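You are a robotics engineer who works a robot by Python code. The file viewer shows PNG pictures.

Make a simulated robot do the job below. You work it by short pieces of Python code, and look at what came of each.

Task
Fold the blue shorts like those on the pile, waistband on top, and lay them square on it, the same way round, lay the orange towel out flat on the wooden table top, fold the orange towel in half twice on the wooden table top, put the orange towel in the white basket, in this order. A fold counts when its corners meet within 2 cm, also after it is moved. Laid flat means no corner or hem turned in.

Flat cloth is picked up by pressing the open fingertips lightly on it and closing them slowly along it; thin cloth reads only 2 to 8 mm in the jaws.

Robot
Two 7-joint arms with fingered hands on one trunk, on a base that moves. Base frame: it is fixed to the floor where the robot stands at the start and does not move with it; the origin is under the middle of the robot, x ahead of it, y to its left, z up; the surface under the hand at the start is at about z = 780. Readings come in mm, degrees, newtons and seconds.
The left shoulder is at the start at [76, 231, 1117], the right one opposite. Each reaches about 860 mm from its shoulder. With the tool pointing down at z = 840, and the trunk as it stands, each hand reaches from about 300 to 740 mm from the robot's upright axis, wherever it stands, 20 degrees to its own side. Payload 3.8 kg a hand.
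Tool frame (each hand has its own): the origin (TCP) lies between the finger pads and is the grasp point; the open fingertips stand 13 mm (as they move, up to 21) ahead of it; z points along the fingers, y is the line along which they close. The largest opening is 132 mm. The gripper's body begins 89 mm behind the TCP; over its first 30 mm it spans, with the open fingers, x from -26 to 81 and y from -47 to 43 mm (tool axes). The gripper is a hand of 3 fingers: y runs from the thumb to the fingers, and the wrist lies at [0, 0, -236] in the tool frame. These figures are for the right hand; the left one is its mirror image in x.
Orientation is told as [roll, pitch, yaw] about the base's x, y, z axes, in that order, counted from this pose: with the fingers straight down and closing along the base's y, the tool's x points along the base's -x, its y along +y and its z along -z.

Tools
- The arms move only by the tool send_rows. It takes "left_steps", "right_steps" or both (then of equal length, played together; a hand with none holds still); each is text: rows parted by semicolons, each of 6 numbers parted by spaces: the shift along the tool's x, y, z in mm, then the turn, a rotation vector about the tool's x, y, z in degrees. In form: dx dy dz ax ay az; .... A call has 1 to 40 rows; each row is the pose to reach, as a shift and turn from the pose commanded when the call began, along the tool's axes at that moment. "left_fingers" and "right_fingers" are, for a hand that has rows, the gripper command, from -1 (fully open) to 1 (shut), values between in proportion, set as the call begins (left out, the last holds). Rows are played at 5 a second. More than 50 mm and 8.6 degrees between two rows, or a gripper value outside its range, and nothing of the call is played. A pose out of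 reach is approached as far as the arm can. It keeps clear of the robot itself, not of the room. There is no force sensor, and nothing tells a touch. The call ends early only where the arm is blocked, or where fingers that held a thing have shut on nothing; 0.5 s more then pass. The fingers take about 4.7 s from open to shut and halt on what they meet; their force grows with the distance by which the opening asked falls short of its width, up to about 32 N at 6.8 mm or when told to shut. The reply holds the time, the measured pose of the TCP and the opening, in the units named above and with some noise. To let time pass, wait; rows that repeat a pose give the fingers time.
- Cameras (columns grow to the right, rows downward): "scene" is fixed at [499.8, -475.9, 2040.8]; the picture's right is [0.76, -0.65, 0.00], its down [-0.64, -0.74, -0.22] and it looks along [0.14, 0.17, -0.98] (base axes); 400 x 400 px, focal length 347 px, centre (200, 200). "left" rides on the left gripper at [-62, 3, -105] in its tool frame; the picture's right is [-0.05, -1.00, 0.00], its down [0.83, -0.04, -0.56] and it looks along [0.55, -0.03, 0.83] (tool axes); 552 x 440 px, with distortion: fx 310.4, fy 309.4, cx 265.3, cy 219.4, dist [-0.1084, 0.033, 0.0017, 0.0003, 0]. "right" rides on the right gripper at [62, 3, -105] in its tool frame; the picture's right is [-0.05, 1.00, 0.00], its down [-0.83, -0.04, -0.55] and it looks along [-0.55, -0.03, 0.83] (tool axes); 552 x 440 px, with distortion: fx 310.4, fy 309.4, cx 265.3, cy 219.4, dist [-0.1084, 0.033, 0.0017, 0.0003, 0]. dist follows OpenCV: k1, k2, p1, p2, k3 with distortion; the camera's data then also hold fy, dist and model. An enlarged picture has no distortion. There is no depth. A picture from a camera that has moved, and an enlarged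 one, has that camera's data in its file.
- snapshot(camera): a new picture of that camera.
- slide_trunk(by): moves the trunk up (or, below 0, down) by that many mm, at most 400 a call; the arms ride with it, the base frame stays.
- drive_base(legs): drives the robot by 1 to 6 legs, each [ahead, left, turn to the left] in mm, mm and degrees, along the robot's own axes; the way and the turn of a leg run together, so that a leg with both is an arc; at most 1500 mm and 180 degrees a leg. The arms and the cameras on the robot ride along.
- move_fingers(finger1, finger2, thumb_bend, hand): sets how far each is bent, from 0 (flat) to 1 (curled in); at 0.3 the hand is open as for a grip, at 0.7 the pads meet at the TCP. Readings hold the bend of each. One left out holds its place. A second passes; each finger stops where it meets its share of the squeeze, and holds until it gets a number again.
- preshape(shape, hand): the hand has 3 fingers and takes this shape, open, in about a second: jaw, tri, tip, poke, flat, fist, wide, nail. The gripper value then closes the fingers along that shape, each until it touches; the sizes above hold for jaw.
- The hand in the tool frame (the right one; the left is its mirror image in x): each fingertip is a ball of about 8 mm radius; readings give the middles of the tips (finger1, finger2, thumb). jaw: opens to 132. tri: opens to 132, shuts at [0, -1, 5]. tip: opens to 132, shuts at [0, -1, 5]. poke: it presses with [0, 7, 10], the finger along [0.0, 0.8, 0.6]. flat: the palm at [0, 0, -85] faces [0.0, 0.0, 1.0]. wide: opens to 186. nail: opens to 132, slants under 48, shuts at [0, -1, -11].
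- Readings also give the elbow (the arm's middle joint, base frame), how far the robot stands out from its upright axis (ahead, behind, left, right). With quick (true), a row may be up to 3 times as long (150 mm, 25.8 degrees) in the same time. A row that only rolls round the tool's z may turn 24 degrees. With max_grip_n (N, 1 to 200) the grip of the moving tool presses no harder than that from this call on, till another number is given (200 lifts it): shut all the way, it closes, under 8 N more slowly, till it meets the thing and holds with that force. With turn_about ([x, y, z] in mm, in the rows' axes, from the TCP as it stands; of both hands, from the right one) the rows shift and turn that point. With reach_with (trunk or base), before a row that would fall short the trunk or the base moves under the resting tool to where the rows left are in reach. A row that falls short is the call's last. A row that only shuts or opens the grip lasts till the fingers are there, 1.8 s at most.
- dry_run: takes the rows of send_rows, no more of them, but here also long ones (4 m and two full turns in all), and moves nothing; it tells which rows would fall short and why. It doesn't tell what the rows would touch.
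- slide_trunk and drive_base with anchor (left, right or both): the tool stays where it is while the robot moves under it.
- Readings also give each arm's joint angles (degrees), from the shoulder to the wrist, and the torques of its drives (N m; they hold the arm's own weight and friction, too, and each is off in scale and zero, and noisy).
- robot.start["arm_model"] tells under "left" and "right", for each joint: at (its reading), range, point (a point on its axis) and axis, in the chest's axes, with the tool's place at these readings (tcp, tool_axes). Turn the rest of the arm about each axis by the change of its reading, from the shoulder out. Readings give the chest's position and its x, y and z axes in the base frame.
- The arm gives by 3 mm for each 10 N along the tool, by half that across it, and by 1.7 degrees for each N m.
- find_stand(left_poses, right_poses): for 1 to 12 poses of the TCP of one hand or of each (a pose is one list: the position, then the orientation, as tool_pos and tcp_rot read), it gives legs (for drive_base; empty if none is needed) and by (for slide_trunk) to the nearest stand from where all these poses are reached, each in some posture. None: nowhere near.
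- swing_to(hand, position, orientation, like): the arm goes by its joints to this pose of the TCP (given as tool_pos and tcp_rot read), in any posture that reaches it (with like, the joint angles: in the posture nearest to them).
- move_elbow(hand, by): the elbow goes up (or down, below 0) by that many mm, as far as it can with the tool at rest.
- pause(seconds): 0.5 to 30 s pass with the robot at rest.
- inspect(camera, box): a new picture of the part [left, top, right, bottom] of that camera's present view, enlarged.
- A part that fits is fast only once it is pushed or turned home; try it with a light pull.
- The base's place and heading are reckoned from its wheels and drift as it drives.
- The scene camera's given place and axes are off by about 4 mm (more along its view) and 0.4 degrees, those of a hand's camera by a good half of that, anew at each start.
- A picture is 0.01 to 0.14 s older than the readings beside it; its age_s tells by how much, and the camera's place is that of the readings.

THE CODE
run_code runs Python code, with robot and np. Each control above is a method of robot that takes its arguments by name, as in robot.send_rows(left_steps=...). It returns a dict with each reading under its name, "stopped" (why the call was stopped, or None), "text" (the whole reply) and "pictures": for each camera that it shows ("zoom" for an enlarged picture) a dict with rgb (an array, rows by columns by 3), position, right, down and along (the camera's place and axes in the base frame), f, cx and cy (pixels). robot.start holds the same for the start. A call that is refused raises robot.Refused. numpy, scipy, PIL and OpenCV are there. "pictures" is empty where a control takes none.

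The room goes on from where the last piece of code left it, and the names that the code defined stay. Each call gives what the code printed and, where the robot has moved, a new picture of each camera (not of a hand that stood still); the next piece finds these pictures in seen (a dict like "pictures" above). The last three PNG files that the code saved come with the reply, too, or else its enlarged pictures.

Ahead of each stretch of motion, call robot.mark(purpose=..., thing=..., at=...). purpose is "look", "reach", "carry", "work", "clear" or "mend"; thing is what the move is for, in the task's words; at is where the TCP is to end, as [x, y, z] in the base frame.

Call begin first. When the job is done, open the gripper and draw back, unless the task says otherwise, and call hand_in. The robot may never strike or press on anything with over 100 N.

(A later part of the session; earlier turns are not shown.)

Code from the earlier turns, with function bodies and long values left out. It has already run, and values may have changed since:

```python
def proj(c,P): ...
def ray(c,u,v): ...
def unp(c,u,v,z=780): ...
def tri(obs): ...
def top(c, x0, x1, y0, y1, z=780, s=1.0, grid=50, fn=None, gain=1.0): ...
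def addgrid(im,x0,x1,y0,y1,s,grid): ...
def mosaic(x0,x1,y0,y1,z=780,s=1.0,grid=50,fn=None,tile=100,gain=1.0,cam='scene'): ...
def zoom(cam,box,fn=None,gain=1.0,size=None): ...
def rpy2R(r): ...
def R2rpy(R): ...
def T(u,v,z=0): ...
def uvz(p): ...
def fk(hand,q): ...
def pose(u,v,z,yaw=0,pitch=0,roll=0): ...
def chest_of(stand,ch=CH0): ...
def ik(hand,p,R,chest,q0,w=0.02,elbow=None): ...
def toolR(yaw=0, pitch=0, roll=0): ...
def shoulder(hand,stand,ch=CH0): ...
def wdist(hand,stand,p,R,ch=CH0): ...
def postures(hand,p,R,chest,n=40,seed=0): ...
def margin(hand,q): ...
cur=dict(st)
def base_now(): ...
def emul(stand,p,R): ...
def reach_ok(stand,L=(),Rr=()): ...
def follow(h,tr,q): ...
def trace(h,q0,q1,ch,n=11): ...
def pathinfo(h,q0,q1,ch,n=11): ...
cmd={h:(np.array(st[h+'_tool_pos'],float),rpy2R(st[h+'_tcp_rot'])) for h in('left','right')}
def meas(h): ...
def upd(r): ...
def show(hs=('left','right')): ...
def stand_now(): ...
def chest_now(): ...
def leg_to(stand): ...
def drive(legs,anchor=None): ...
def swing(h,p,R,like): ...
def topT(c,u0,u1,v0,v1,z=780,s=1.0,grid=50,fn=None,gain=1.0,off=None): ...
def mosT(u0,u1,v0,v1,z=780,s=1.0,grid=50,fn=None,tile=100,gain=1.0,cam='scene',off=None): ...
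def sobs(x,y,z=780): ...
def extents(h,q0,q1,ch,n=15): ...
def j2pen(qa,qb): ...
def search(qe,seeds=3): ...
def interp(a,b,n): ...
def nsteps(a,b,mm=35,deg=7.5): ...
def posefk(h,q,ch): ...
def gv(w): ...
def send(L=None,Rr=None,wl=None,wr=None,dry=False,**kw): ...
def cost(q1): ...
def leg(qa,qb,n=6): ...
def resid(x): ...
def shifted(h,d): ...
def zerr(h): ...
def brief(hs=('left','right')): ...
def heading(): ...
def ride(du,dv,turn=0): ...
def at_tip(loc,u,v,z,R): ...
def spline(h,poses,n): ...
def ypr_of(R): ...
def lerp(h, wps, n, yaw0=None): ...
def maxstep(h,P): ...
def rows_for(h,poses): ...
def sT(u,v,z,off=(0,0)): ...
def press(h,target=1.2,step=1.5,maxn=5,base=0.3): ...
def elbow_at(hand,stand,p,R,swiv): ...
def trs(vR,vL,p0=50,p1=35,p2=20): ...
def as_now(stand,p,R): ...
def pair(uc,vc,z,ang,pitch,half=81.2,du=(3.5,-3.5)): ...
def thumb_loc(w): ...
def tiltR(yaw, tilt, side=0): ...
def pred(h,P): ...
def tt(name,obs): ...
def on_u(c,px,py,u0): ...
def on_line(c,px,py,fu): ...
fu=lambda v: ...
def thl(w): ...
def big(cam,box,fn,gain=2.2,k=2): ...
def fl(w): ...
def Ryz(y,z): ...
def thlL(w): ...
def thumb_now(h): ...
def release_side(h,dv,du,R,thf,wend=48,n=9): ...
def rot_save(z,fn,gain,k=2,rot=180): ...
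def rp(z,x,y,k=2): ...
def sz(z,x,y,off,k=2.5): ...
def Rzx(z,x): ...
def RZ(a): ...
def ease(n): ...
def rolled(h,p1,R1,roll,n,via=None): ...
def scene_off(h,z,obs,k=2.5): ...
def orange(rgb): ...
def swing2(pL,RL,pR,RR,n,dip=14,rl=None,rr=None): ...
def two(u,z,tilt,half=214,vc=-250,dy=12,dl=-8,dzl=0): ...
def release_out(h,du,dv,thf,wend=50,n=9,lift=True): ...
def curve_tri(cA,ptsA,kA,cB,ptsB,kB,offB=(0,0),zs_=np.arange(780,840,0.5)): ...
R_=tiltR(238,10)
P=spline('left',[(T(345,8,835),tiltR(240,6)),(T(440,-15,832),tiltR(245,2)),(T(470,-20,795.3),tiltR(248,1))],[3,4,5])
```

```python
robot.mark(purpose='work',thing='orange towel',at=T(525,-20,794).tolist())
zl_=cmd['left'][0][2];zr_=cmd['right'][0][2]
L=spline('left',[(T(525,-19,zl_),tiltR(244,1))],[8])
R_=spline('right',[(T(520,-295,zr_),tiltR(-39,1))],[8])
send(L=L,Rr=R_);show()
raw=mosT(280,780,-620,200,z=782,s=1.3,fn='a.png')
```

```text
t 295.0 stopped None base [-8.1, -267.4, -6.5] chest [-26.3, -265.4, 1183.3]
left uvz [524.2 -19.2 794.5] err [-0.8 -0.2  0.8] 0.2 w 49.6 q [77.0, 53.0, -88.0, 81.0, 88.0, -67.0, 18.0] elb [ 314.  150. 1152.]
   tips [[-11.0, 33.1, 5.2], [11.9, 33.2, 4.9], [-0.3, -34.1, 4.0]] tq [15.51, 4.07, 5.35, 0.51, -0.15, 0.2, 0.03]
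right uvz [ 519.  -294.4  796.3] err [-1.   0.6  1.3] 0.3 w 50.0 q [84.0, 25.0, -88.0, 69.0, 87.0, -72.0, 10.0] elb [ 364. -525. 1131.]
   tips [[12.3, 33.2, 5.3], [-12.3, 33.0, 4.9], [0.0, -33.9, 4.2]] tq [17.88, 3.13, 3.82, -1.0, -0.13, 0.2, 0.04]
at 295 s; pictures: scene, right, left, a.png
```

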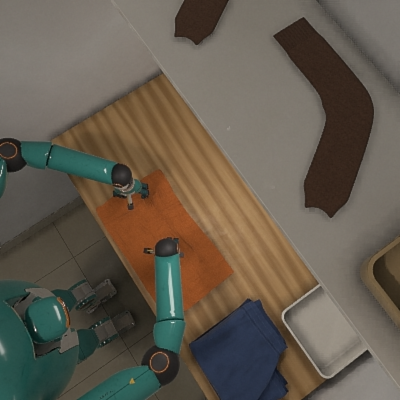

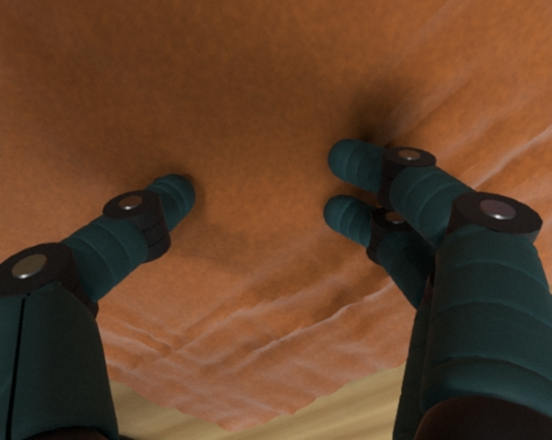

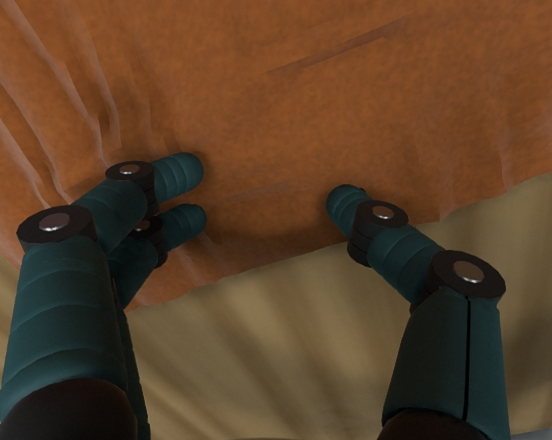

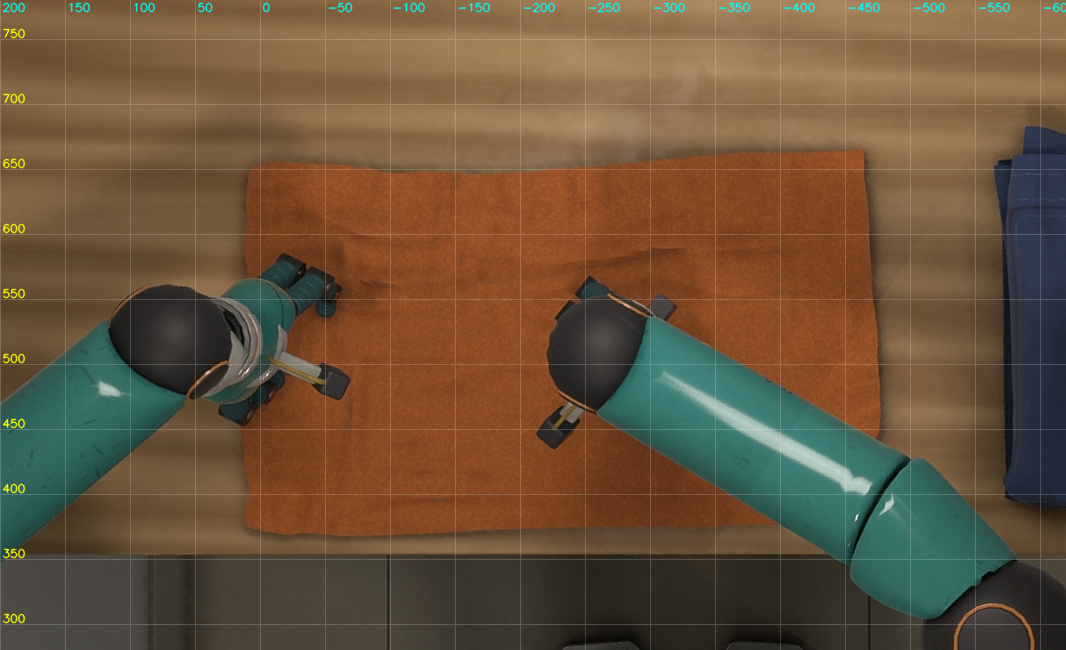

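```python
RF=tiltR(270,-40)
def tipsw(p,R,w): return uvz(p+R@thl(w)),uvz(p+R@fl(w))
L=spline('left',[(T(520,-18,835),tiltR(246,-2)),(T(440,-10,885),tiltR(258,-20)),(T(380,-6,868),tiltR(268,-36)),at_tip(fl(84),400,-6,868,RF)],[3,5,4,3])
R_=spline('right',[(T(516,-300,835),tiltR(-43,-2)),(T(440,-390,885),tiltR(-68,-20)),(T(380,-440,868),tiltR(-86,-36)),at_tip(fl(84),405,-449,868,RF)],[3,5,4,3])
print(maxstep('left',L),maxstep('right',R_));pred('left',L);pred('right',R_)
print([tipsw(p,R,84)[0].round().tolist() for p,R in L])
for h,v in(('left',-6),('right',-449)):
    pred(h,(L if h=='left' else R_)+[at_tip(fl(84),405,v,792,RF),at_tip(fl(45),360,v,792,RF),at_tip(thl(4),343,v,780,RF)])
```

```text
(np.float64(22.8), np.float64(4.7)) (np.float64(31.4), np.float64(6.1))
left [524. -19. 809.] [ 78.  55. -87.  84.  88. -67.  20.] 0.0 elb [ 310.  155. 1161.]
left [520. -18. 835.] [ 80.  59. -86.  89.  88. -67.  23.] 0.0 elb [ 301.  169. 1177.]
left [497. -15. 861.] [ 79.  68. -85. 104.  81. -63.  37.] 0.0 elb [ 272.  203. 1196.]
left [458. -12. 882.] [ 77.  77. -84. 121.  70. -60.  53.] 0.0 elb [ 233.  235. 1211.]
left [424.  -9. 883.] [ 71.  82. -83. 133.  53. -60.  70.] 0.0 elb [ 202.  254. 1209.]
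left [392.  -6. 874.] [ 13.  55. -20. 141.  33. -89.  49.] 1.1 elb [ 93. 230. 991.]
left [371.  -6. 861.] [ -1.  12.  -0. 141.  10. -95.   8.] 18.2 elb [  6.  43. 865.]
left [359.  -6. 840.] [-10.   4.  -0. 141.   5. -85.   1.] 16.5 elb [-42.   1. 865.]
left [359.  -6. 840.] [-10.   4.  -0. 141.   5. -85.   1.] 16.5 elb [-42.   1. 865.]
right [ 519. -296.  809.] [ 85.  26. -87.  71.  87. -72.  13.] 0.0 elb [ 364. -533. 1139.]
right [ 516. -300.  835.] [ 87.  31. -86.  78.  86. -72.  18.] 0.0 elb [ 364. -553. 1155.]
right [ 495. -327.  861.] [ 86.  42. -85.  97.  79. -68.  38.] 0.0 elb [ 351. -612. 1173.]
right [ 457. -372.  882.] [ 83.  55. -84. 117.  67. -67.  58.] 0.0 elb [ 319. -679. 1184.]
right [ 424. -405.  883.] [ 77.  62. -83. 131.  52. -70.  76.] 0.0 elb [ 288. -718. 1174.]
right [ 391. -432.  874.] [ 30.  47. -40. 141.  26. -98.  59.] 0.7 elb [ 175. -716.  977.]
right [ 373. -444.  861.] [ -5. -20.  -8. 141. -17. -93. -14.] 10.5 elb [  -6. -396.  879.]
right [ 364. -449.  840.] [-13. -20. -10. 141. -16. -82. -12.] 5.3 elb [ -48. -394.  887.]
right [ 364. -449.  840.] [-13. -20. -10. 141. -16. -82. -12.] 5.3 elb [ -48. -394.  887.]
[[479.0, 3.0, 804.0], [477.0, 3.0, 817.0], [474.0, 3.0, 829.0], [466.0, 2.0, 838.0], [451.0, 1.0, 849.0], [432.0, 1.0, 858.0], [412.0, 1.0, 863.0], [395.0, 0.0, 864.0], [380.0, -1.0, 859.0], [365.0, -2.0, 852.0], [351.0, -3.0, 843.0], [341.0, -4.0, 835.0], [333.0, -5.0, 826.0], [327.0, -5.0, 816.0], [323.0, -6.0, 804.0]]
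left [524. -19. 809.] [ 78.  55. -87.  84.  88. -67.  20.] 0.0 elb [ 310.  155. 1161.]
left [512. -17. 848.] [ 80.  63. -86.  96.  85. -65.  30.] 0.0 elb [ 289.  185. 1186.]
left [458. -12. 882.] [ 77.  77. -84. 121.  70. -60.  53.] 0.0 elb [ 233.  235. 1211.]
left [407.  -7. 879.] [ 67.  84. -82. 139.  43. -61.  79.] 0.0 elb [ 191.  261. 1201.]
left [371.  -6. 861.] [ -1.  12.  -0. 141.  10. -95.   8.] 18.2 elb [  6.  43. 865.]
left [364.  -6. 764.] [-16.   4.  -3. 132.   4. -69.   0.] 0.0 elb [-78.  -6. 874.]
left [349.  -6. 790.] [-18.   4.  -3. 138.   4. -74.   1.] 0.0 elb [-87.  -6. 877.]
right [ 519. -296.  809.] [ 85.  26. -87.  71.  87. -72.  13.] 0.0 elb [ 364. -533. 1139.]
right [ 509. -309.  848.] [ 87.  36. -86.  86.  83. -70.  28.] 0.0 elb [ 360. -579. 1164.]
right [ 457. -372.  882.] [ 83.  55. -84. 117.  67. -67.  58.] 0.0 elb [ 319. -679. 1184.]
right [ 406. -420.  879.] [ 73.  64. -83. 138.  42. -74.  85.] 0.0 elb [ 275. -731. 1163.]
right [ 373. -444.  861.] [ -5. -20.  -8. 141. -17. -93. -14.] 10.5 elb [  -6. -396.  879.]
right [ 364. -449.  764.] [-19. -17.  -9. 131. -12. -66. -10.] 0.0 elb [ -79. -410.  890.]
right [ 349. -449.  790.] [-22. -17. -11. 137. -13. -71. -11.] 0.0 elb [ -89. -405.  896.]
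at 295 s; pictures: none, as the robot has not moved
```

```python
RF=tiltR(270,-35);RH=tiltR(270,-22)
L=spline('left',[(T(520,-18,838),tiltR(246,-1)),(T(455,-10,880),tiltR(258,-10)),(T(400,-6,868),tiltR(267,-17)),at_tip(fl(84),410,-6,850,RH)],[3,5,4,4])
R_=spline('right',[(T(516,-300,838),tiltR(-43,-1)),(T(455,-385,880),tiltR(-68,-10)),(T(402,-440,868),tiltR(-85,-17)),at_tip(fl(84),413,-449,850,RH)],[3,5,4,4])
print(maxstep('left',L),maxstep('right',R_))
r=send(L=L,Rr=R_,dry=True)
pred('left',L);pred('right',R_)
```

```text
(np.float64(18.3), np.float64(3.0)) (np.float64(27.3), np.float64(5.3))
every row is in reach
left fingertips at the last pose, as now bent (base frame): [[390.0, -62.0, 844.0], [393.0, -39.0, 844.0], [330.0, -43.0, 819.0]]
right fingertips at the last pose, as now bent (base frame): [[346.0, -479.0, 843.0], [343.0, -503.0, 843.0], [282.0, -484.0, 819.0]]
left [524. -19. 810.] [ 78.  55. -87.  83.  89. -68.  20.] 0.0 elb [ 311.  154. 1161.]
left [520. -18. 838.] [ 80.  58. -86.  88.  89. -69.  23.] 0.0 elb [ 303.  166. 1178.]
left [502. -15. 861.] [ 81.  65. -86.  99.  86. -67.  33.] 0.0 elb [ 284.  190. 1195.]
left [470. -12. 877.] [ 80.  71. -85. 111.  81. -65.  45.] 0.0 elb [ 258.  215. 1209.]
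left [441.  -9. 879.] [ 78.  76. -85. 121.  74. -64.  56.] 0.0 elb [ 237.  232. 1213.]
left [412.  -7. 872.] [ 75.  79. -85. 129.  64. -63.  69.] 0.0 elb [ 219.  244. 1211.]
left [389.  -6. 863.] [ 71.  81. -86. 135.  55. -64.  79.] 0.0 elb [ 208.  251. 1203.]
left [370.  -6. 846.] [ 67.  81. -87. 139.  45. -65.  86.] 0.0 elb [ 202.  255. 1189.]
left [362.  -6. 836.] [ 64.  80. -87. 140.  39. -66.  89.] 0.0 elb [ 200.  256. 1179.]
right [ 519. -296.  811.] [ 85.  26. -87.  71.  87. -72.  13.] 0.0 elb [ 364. -532. 1140.]
right [ 516. -300.  838.] [ 87.  30. -86.  77.  87. -73.  18.] 0.0 elb [ 365. -549. 1157.]
right [ 499. -325.  861.] [ 87.  39. -85.  91.  84. -72.  34.] 0.0 elb [ 356. -594. 1174.]
right [ 469. -367.  877.] [ 86.  50. -85. 106.  79. -70.  50.] 0.0 elb [ 335. -651. 1188.]
right [ 442. -401.  879.] [ 83.  58. -85. 118.  72. -70.  64.] 0.0 elb [ 311. -690. 1191.]
right [ 414. -432.  872.] [ 79.  63. -85. 128.  63. -71.  78.] 0.0 elb [ 287. -720. 1187.]
right [ 391. -443.  863.] [ 76.  65. -86. 134.  54. -73.  89.] 0.0 elb [ 277. -731. 1175.]
right [ 373. -448.  846.] [ 72.  64. -87. 138.  45. -76.  96.] 0.0 elb [ 271. -734. 1157.]
right [ 365. -449.  836.] [ 70.  64. -88. 139.  40. -77.  99.] 0.0 elb [ 270. -734. 1146.]
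at 295 s; pictures: scene
```

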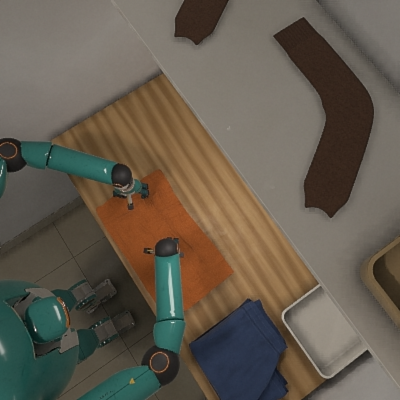

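```python
robot.mark(purpose='clear',thing='orange towel',at=L[12][0].tolist())
send(L=L[:13],Rr=R_[:13],wl=84,wr=84)
upd(robot.pause(seconds=1.5));show()
raw=mosT(280,780,-620,200,z=782,s=1.3,fn='a.png')
mosT(320,520,-120,80,z=782,s=4,fn='b.png',cam='left',grid=20,gain=1.4,tile=150)
mosT(320,520,-560,-360,z=782,s=4,fn='c.png',cam='right',grid=20,gain=1.4,tile=150);
```

```text
t 299.5 stopped None base [-8.2, -267.4, -6.5] chest [-25.7, -265.5, 1183.4]
left uvz [388.7  -5.7 862.7] err [-0.4  0.   0.2] 0.3 w 84.5 q [72.0, 81.0, -86.0, 135.0, 55.0, -63.0, 79.0] elb [ 208.  251. 1205.]
   tips [[-12.2, 49.6, 5.1], [11.9, 50.4, 4.7], [0.2, -50.3, 3.7]] tq [10.15, 4.69, 4.99, 2.32, -0.29, 0.08, 0.09]
right uvz [ 391.1 -443.   862.6] err [-0.2  0.2  0.1] 0.4 w 84.9 q [78.0, 65.0, -89.0, 134.0, 54.0, -72.0, 90.0] elb [ 280. -728. 1184.]
   tips [[12.6, 50.1, 4.8], [-11.5, 51.1, 5.3], [0.6, -50.9, 4.6]] tq [13.63, 3.5, 4.75, 0.99, -0.15, 0.11, 0.02]
at 300 s; pictures: scene, right, left, a.png, b.png, c.png
```

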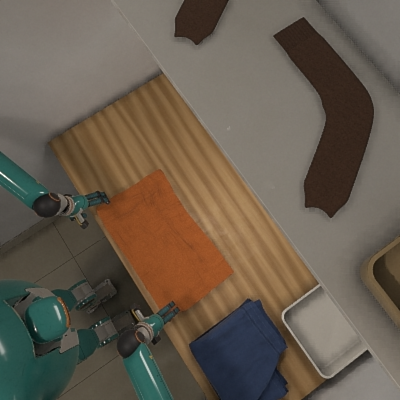

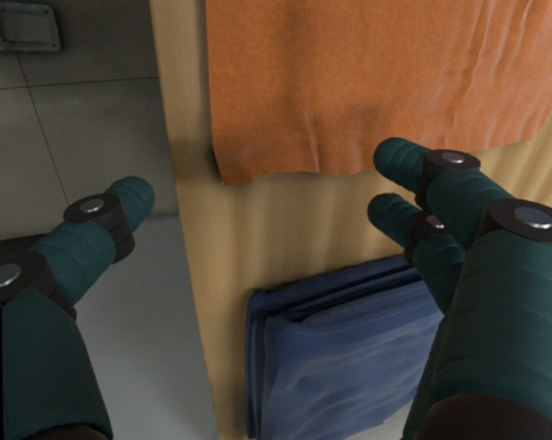

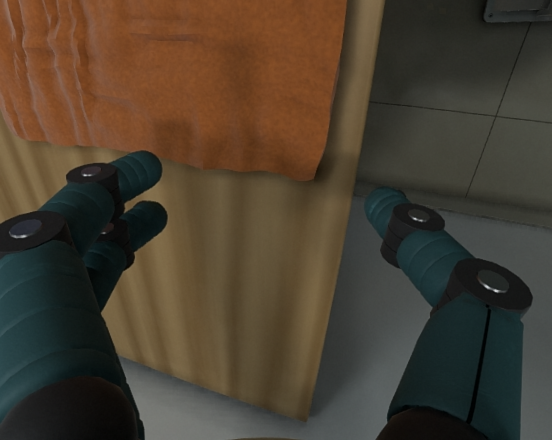

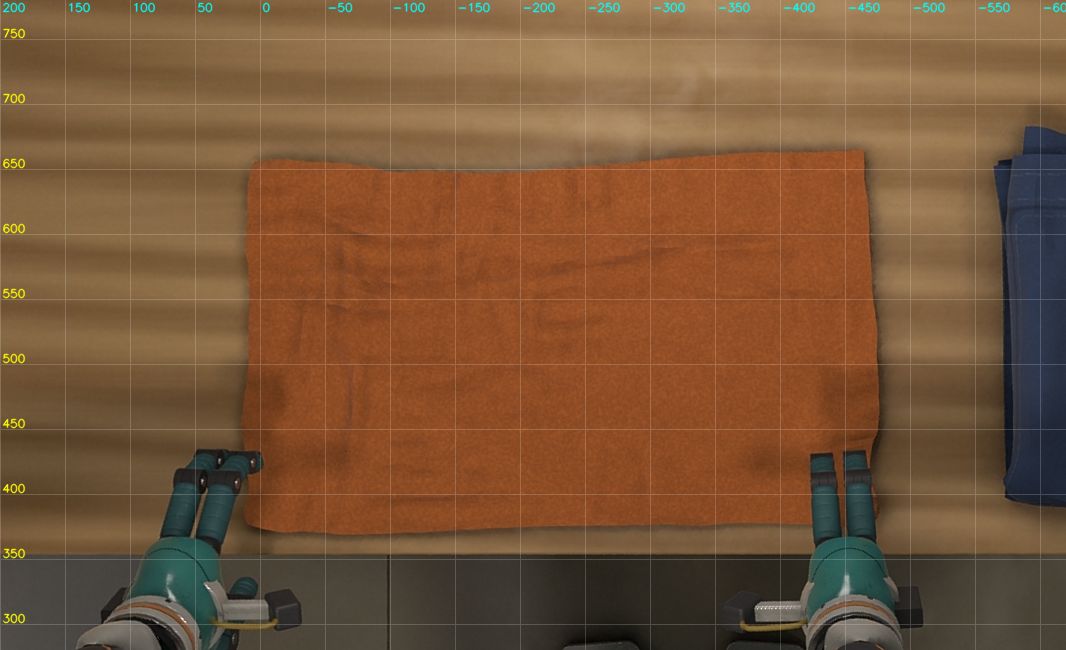

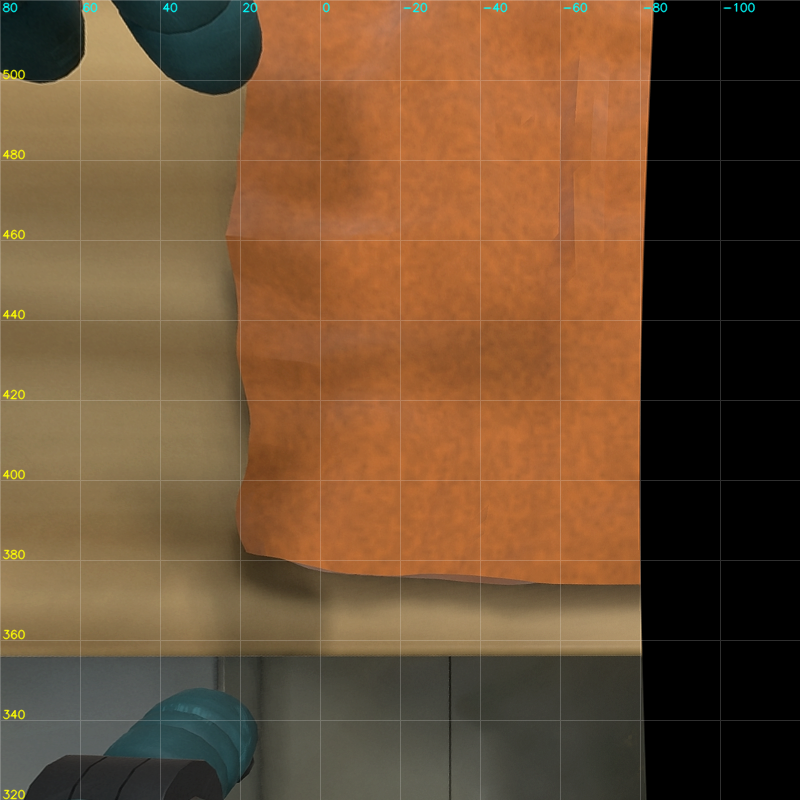

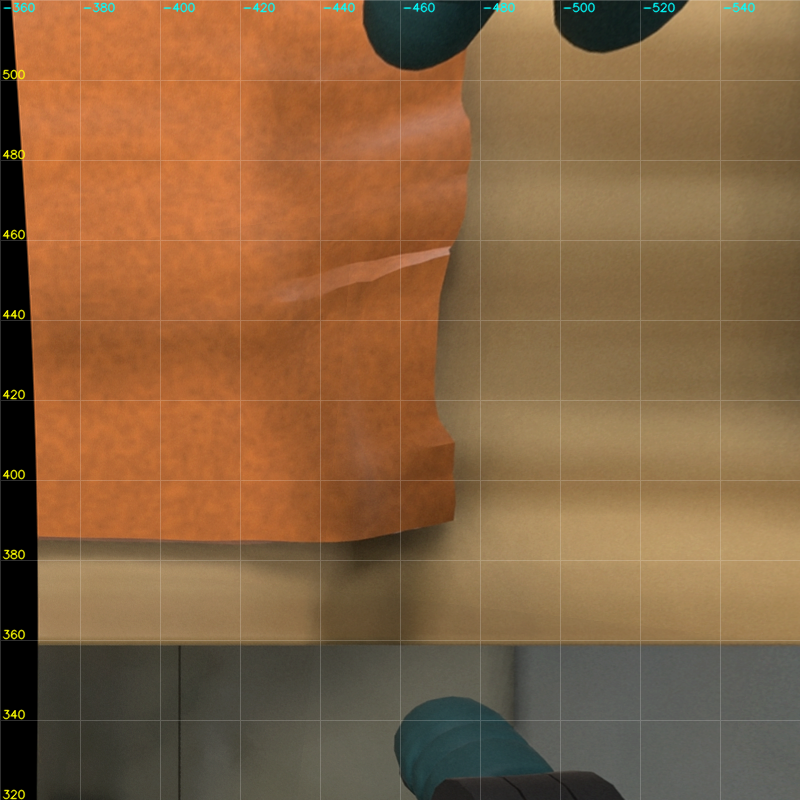

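```python
L=spline('left',[at_tip(fl(84),410,-5,845,tiltR(270,-23)),at_tip(fl(84),407,-5,808,tiltR(270,-32)),at_tip(fl(84),407,-5,790,RF)],[3,4,4])
R_=spline('right',[at_tip(fl(84),415,-446,845,tiltR(270,-23)),at_tip(fl(84),414,-446,808,tiltR(270,-32)),at_tip(fl(84),414,-446,790.5,RF)],[3,4,4])
print([tipsw(p,R,84)[0].round().tolist() for p,R in R_])
robot.mark(purpose='reach',thing='orange towel',at=L[-1][0].tolist())
send(L=L,Rr=R_);show()
```

```text
[[334.0, -446.0, 830.0], [325.0, -446.0, 818.0], [322.0, -446.0, 806.0], [324.0, -446.0, 793.0], [325.0, -446.0, 779.0], [327.0, -446.0, 766.0], [329.0, -446.0, 755.0], [329.0, -446.0, 748.0], [330.0, -446.0, 742.0], [331.0, -446.0, 737.0], [332.0, -446.0, 733.0]]
t 302.2 stopped None base [-8.1, -267.4, -6.5] chest [-25.6, -265.5, 1183.4]
left uvz [363.   -4.7 765.6] err [-0.7  0.3  0.1] 0.2 w 84.5 q [49.0, 72.0, -92.0, 135.0, 4.0, -66.0, 102.0] elb [ 188.  252. 1109.]
   tips [[-12.2, 49.6, 5.1], [11.9, 50.4, 4.7], [0.2, -50.3, 3.7]] tq [8.53, 6.32, 3.59, 4.15, -0.48, -0.08, 0.02]
right uvz [ 370.4 -445.9  766.1] err [-0.3  0.1  0.1] 0.3 w 85.1 q [59.0, 56.0, -98.0, 133.0, 9.0, -80.0, 109.0] elb [ 261. -719. 1077.]
   tips [[12.6, 50.1, 4.8], [-11.5, 51.1, 5.3], [0.6, -50.9, 4.6]] tq [10.21, 3.54, 3.11, 2.76, -0.13, 0.02, 0.02]
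at 302 s; pictures: scene, right, left
```

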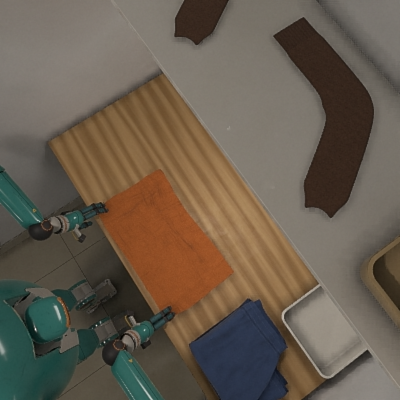

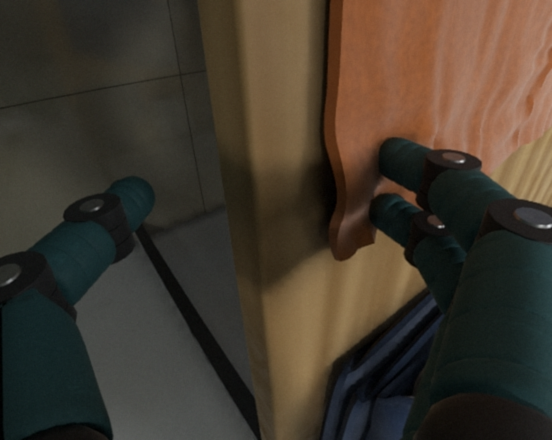

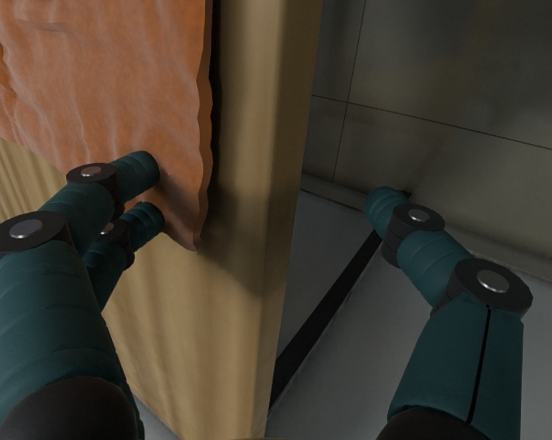

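```python
L=spline('left',[at_tip(fl(84),405,-5,787.8,RF),at_tip(fl(84),362,-5,787.8,RF)],[2,6])
R_=spline('right',[at_tip(fl(84),412,-446,788.6,RF),at_tip(fl(84),365,-446,788.6,RF)],[2,6])
robot.mark(purpose='work',thing='orange towel',at=L[-1][0].tolist())
send(L=L,Rr=R_);show()
raw=mosT(280,780,-620,200,z=782,s=1.3,fn='a.png')
zl=big('left',[100,90,340,310],'b.png',gain=1.5,k=2);zr=big('right',[210,90,450,310],'c.png',gain=1.5,k=2)
```

```text
t 304.3 stopped None base [-8.2, -267.4, -6.5] chest [-25.9, -265.4, 1183.5]
left uvz [318.4  -4.8 764. ] err [-0.3  0.2  0.7] 0.2 w 84.9 q [44.0, 73.0, -95.0, 140.0, -4.0, -71.0, 105.0] elb [ 170.  259. 1100.]
   tips [[-12.2, 49.6, 5.1], [11.9, 50.2, 6.4], [0.2, -50.3, 3.7]] tq [7.06, 6.5, 2.59, 4.4, -0.11, -0.09, 0.04]
right uvz [ 322.1 -446.2  766. ] err [ 0.4 -0.2  1.9] 0.2 w 84.0 q [55.0, 55.0, -102.0, 138.0, 2.0, -87.0, 112.0] elb [ 250. -720. 1059.]
   tips [[12.6, 50.1, 4.8], [-11.5, 50.4, 5.1], [0.6, -50.9, 4.6]] tq [7.6, 3.2, 1.61, 3.14, 0.33, 0.1, 0.02]
at 304 s; pictures: scene, right, left, a.png, b.png, c.png
```

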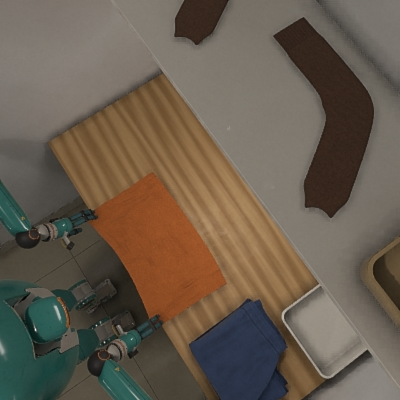

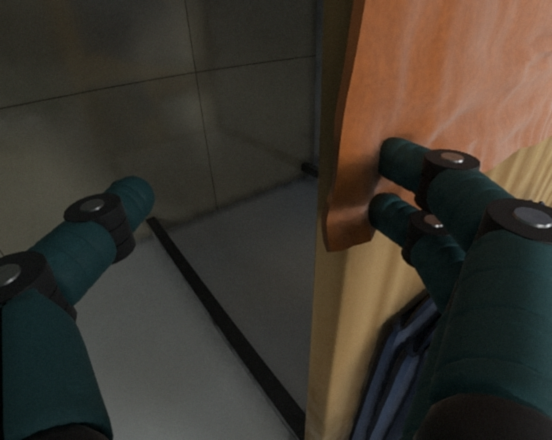

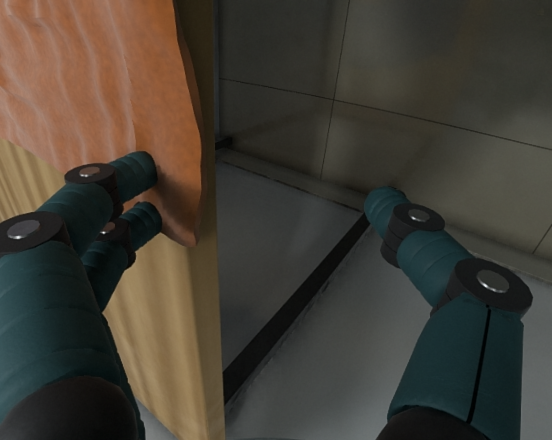

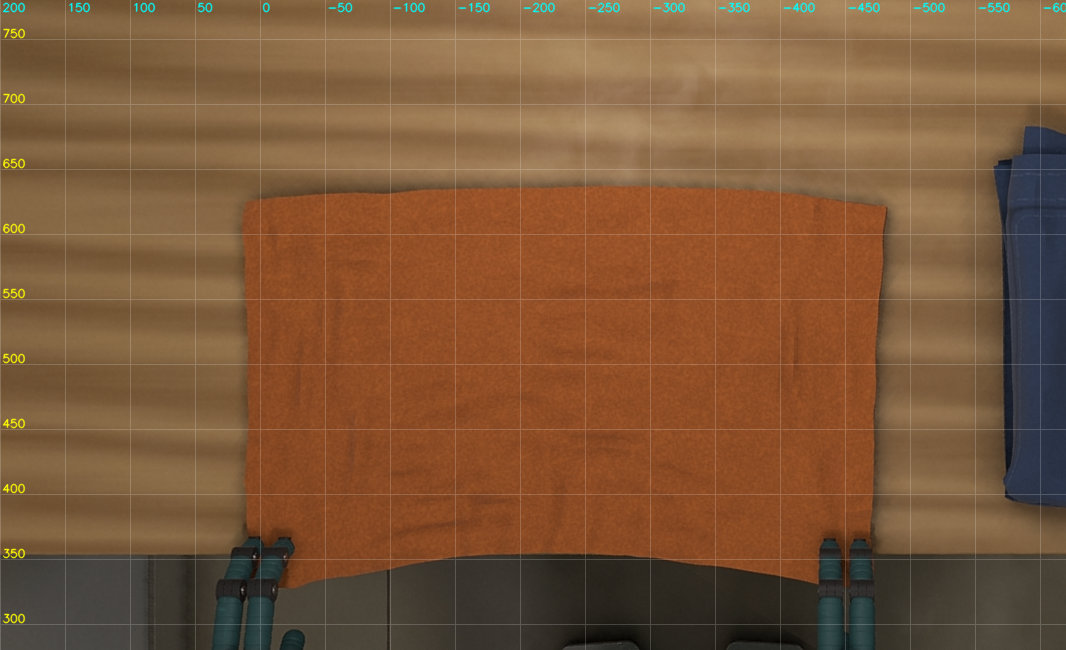

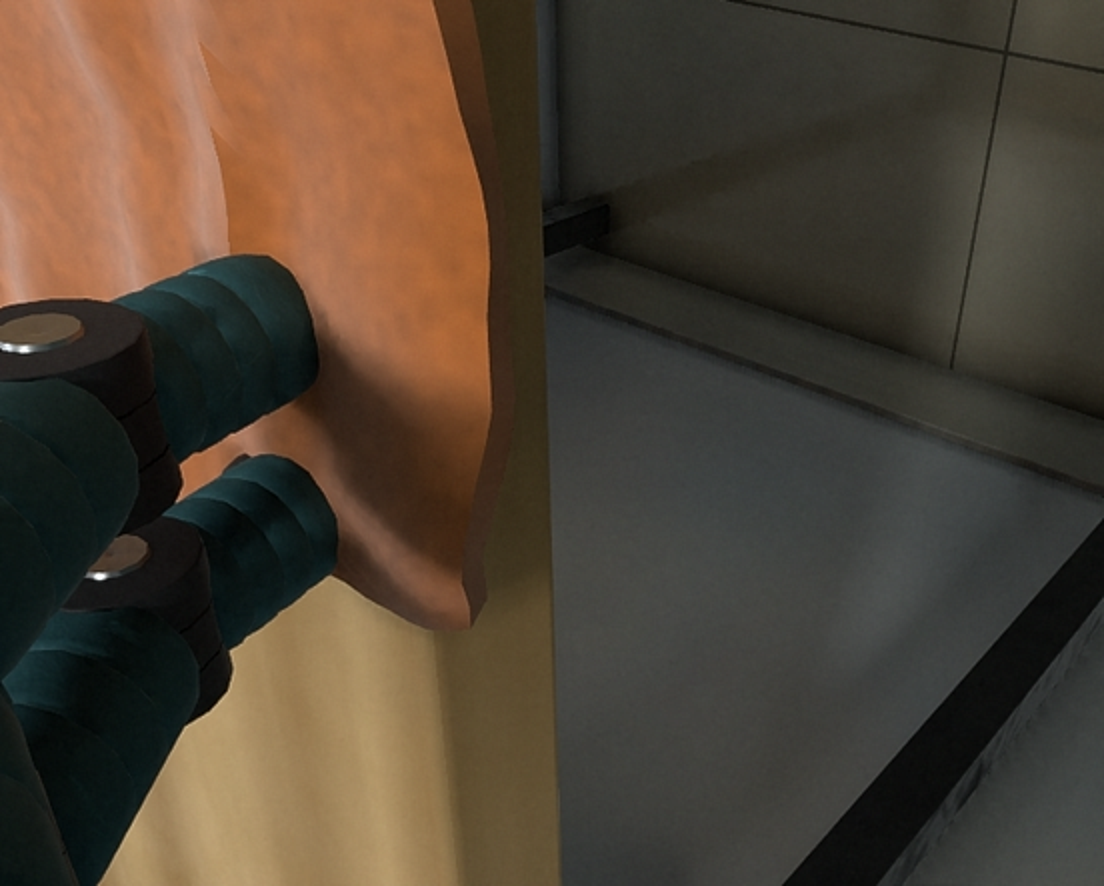

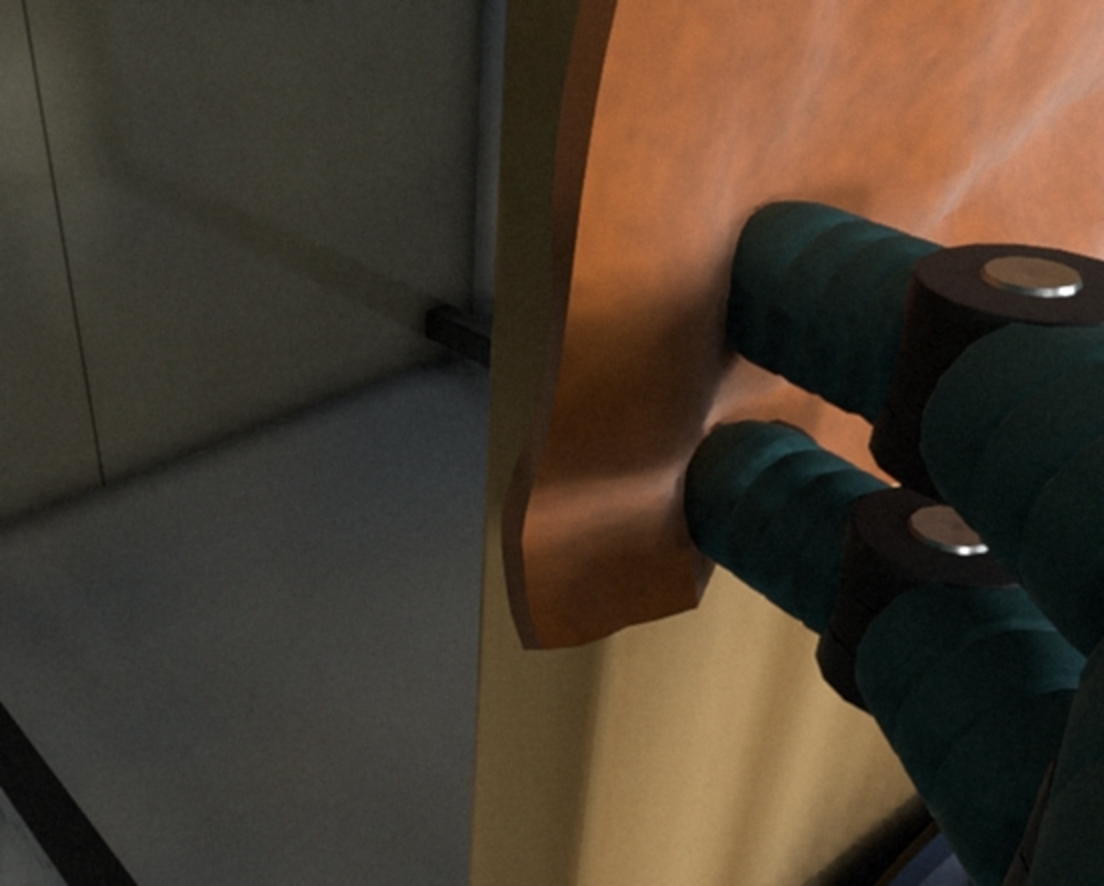

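```python
L=[];R_=[]
for i in range(1,17):
    w=max(3,84.5-5.6*i);f=min(1,i/8);g=max(0,(i-12)/4)
    L.append(at_tip(fl(w),362-2*f,-5,788.6+1.5*g,RF));R_.append(at_tip(fl(w),365-2*f,-446,789.6+1.5*g,RF))
robot.mark(purpose='reach',thing='orange towel',at=L[-1][0].tolist())
send(L=L,Rr=R_,wl=0,wr=0);show()
zl=big('left',[150,90,390,310],'b.png',gain=1.5,k=2);zr=big('right',[150,90,390,310],'c.png',gain=1.5,k=2)
```

```text
t 308.0 stopped None base [-8.1, -267.4, -6.5] chest [-25.6, -265.5, 1183.4]
left uvz [351.4  -5.  790.3] err [1.5 0.  1.4] 0.2 w 33.3 q [51.0, 75.0, -93.0, 140.0, 4.0, -69.0, 103.0] elb [ 185.  258. 1124.]
   tips [[-11.9, 4.9, 5.6], [12.8, 5.7, 6.0], [-0.8, -47.7, 4.2]] tq [6.42, 5.21, 1.86, 3.79, 0.28, 0.24, 0.04]
right uvz [ 353.5 -446.2  791.1] err [ 0.6 -0.2  1.2] 0.2 w 35.9 q [60.0, 57.0, -99.0, 139.0, 10.0, -84.0, 110.0] elb [ 263. -723. 1087.]
   tips [[12.3, 7.8, 6.9], [-12.7, 8.4, 6.7], [-0.2, -49.4, 4.0]] tq [9.09, 3.75, 2.01, 2.96, 0.31, 0.19, 0.01]
at 308 s; pictures: scene, right, left, b.png, c.png
```

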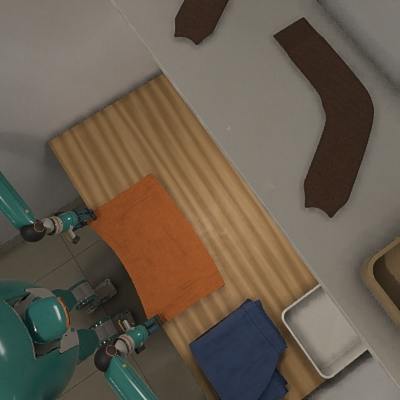

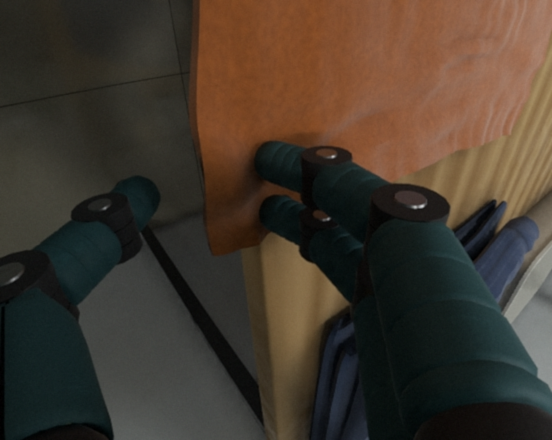

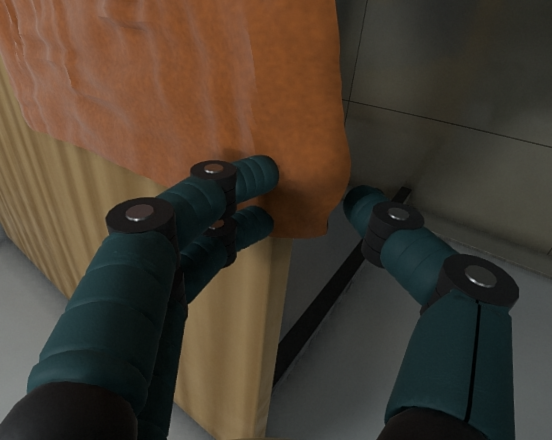

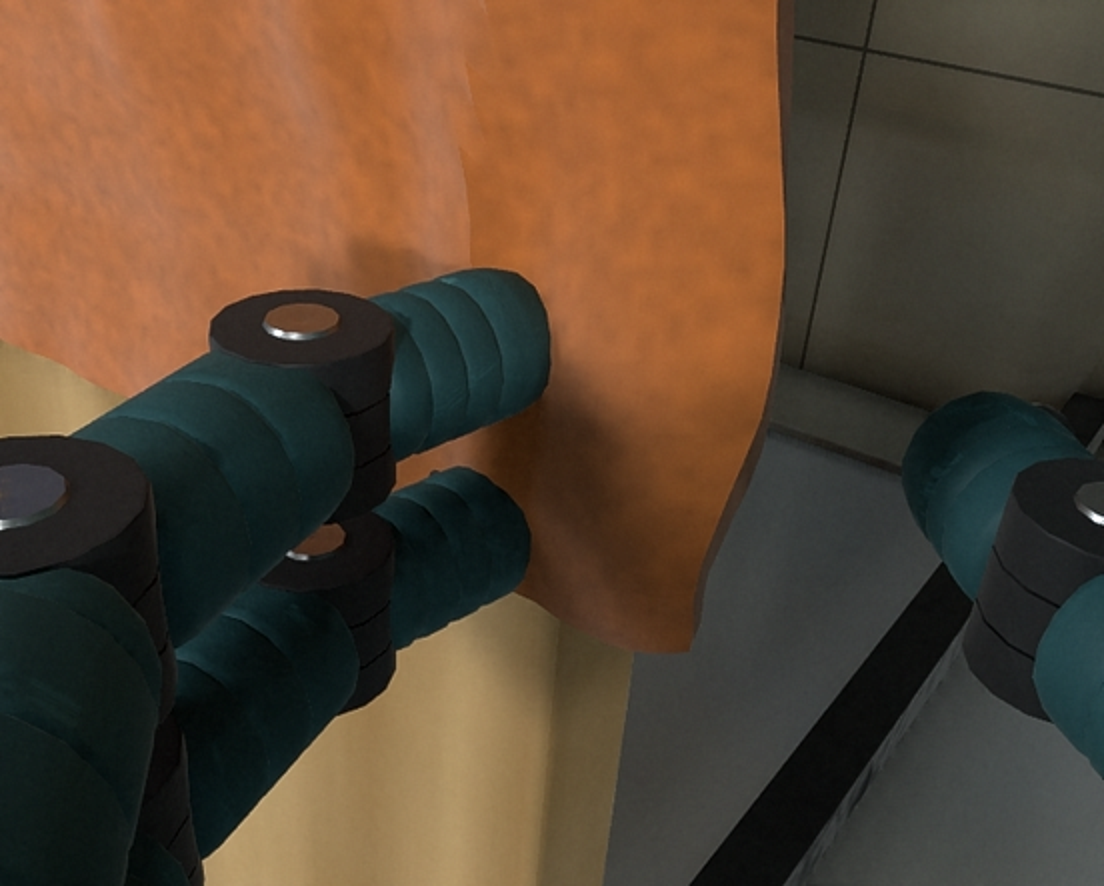

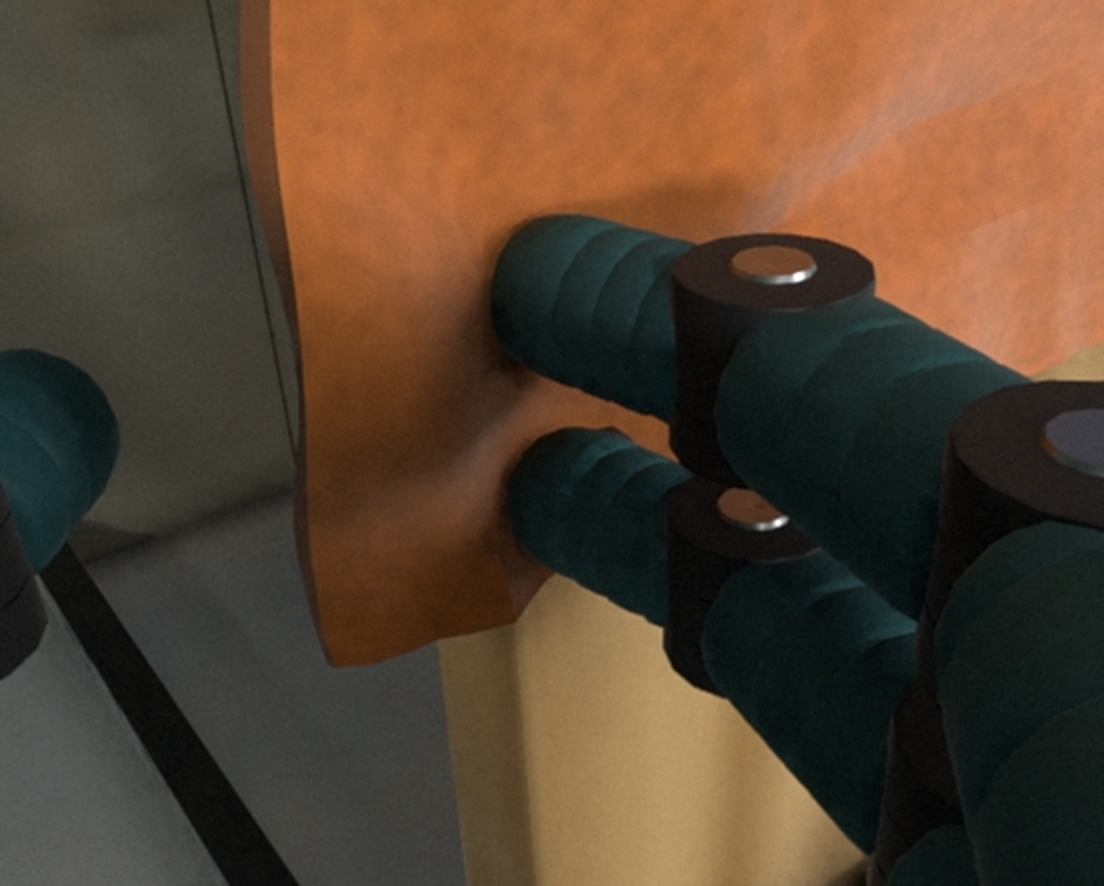

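```python
print(cur['text'])
```

```text
time: 308.0
left_tool_pos: [348.6, -44.7, 790.3]
left_tcp_rot: [35.2, -0.1, -96.6]
left_gripper_width: 33.3
left_shape: jaw
left_bend: [0.71, 0.71, 0.47]
left_fingertips: [[-11.9, 4.9, 5.6], [12.8, 5.7, 6.0], [-0.8, -47.7, 4.2]]
left_joint angles: [50.6, 75.2, -92.8, 140.1, 4.5, -69.1, 102.6]
left_joint torques: [6.42, 5.21, 1.86, 3.79, 0.28, 0.24, 0.04]
left_elbow: [213.2, 234.9, 1124.1]
right_tool_pos: [300.7, -483.3, 791.1]
right_tcp_rot: [34.9, -0.1, -96.7]
right_gripper_width: 35.9
right_shape: jaw
right_bend: [0.69, 0.69, 0.46]
right_fingertips: [[12.3, 7.8, 6.9], [-12.7, 8.4, 6.7], [-0.2, -49.4, 4.0]]
right_joint angles: [60.5, 57.2, -98.6, 138.7, 10.0, -84.5, 109.9]
right_joint torques: [9.09, 3.75, 2.01, 2.96, 0.31, 0.19, 0.01]
right_elbow: [179.1, -747.8, 1087.0]
left joints allow a turn about the tool's z of: [310.0, -170.0]
right joints allow a turn about the tool's z of: [160.0, -330.0]
trunk travel left (down, up): [-481.0, 0.0]
robot x, y, heading: [-8.1, -267.4, -6.5]
stands out: [360.0, 280.0, 590.0, 530.0]
chest position: [-25.6, -265.5, 1183.4]
chest axes: [[0.9863, -0.1112, -0.1221], [0.1121, 0.9937, 0.0], [0.1213, -0.0137, 0.9925]]
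at 308 s; pictures: none, as the robot has not moved
```

```python
L=[shifted('left',(0.3*min(i,3),0,0.9*min(i,3))) for i in range(1,9)]
R_=[shifted('right',(0.3*min(i,3),0,0.9*min(i,3))) for i in range(1,9)]
send(L=L,Rr=R_,wl=0,wr=0);show();print(cur['left_bend'],cur['right_bend'])
zl=big('left',[150,90,390,310],'b.png',gain=1.5,k=2);zr=big('right',[150,90,390,310],'c.png',gain=1.5,k=2)
```

```text
t 312.4 stopped None base [-8.2, -267.4, -6.5] chest [-25.7, -265.4, 1183.3]
left uvz [350.7  -4.9 791.7] err [-0.1  0.1  0.1] 0.1 w 0.0 q [51.0, 75.0, -93.0, 140.0, 5.0, -69.0, 102.0] elb [ 185.  258. 1125.]
   tips [[-12.1, 3.8, 6.2], [12.0, 1.5, 3.7], [-0.1, -10.2, 4.4]] tq [7.4, 5.99, 3.25, 4.35, -0.33, -0.03, 0.1]
right uvz [ 353.9 -445.9  794.6] err [0.1 0.1 2. ] 0.2 w 0.0 q [61.0, 58.0, -98.0, 139.0, 10.0, -85.0, 110.0] elb [ 263. -723. 1089.]
   tips [[12.0, 0.7, 4.9], [-12.0, 1.5, 5.1], [-0.1, -1.3, 2.6]] tq [9.68, 4.04, 2.36, 2.06, 0.02, -0.02, -0.01]
[0.71, 0.73, 0.69] [0.73, 0.72, 0.7]
at 313 s; pictures: scene, right, left, b.png, c.png
```

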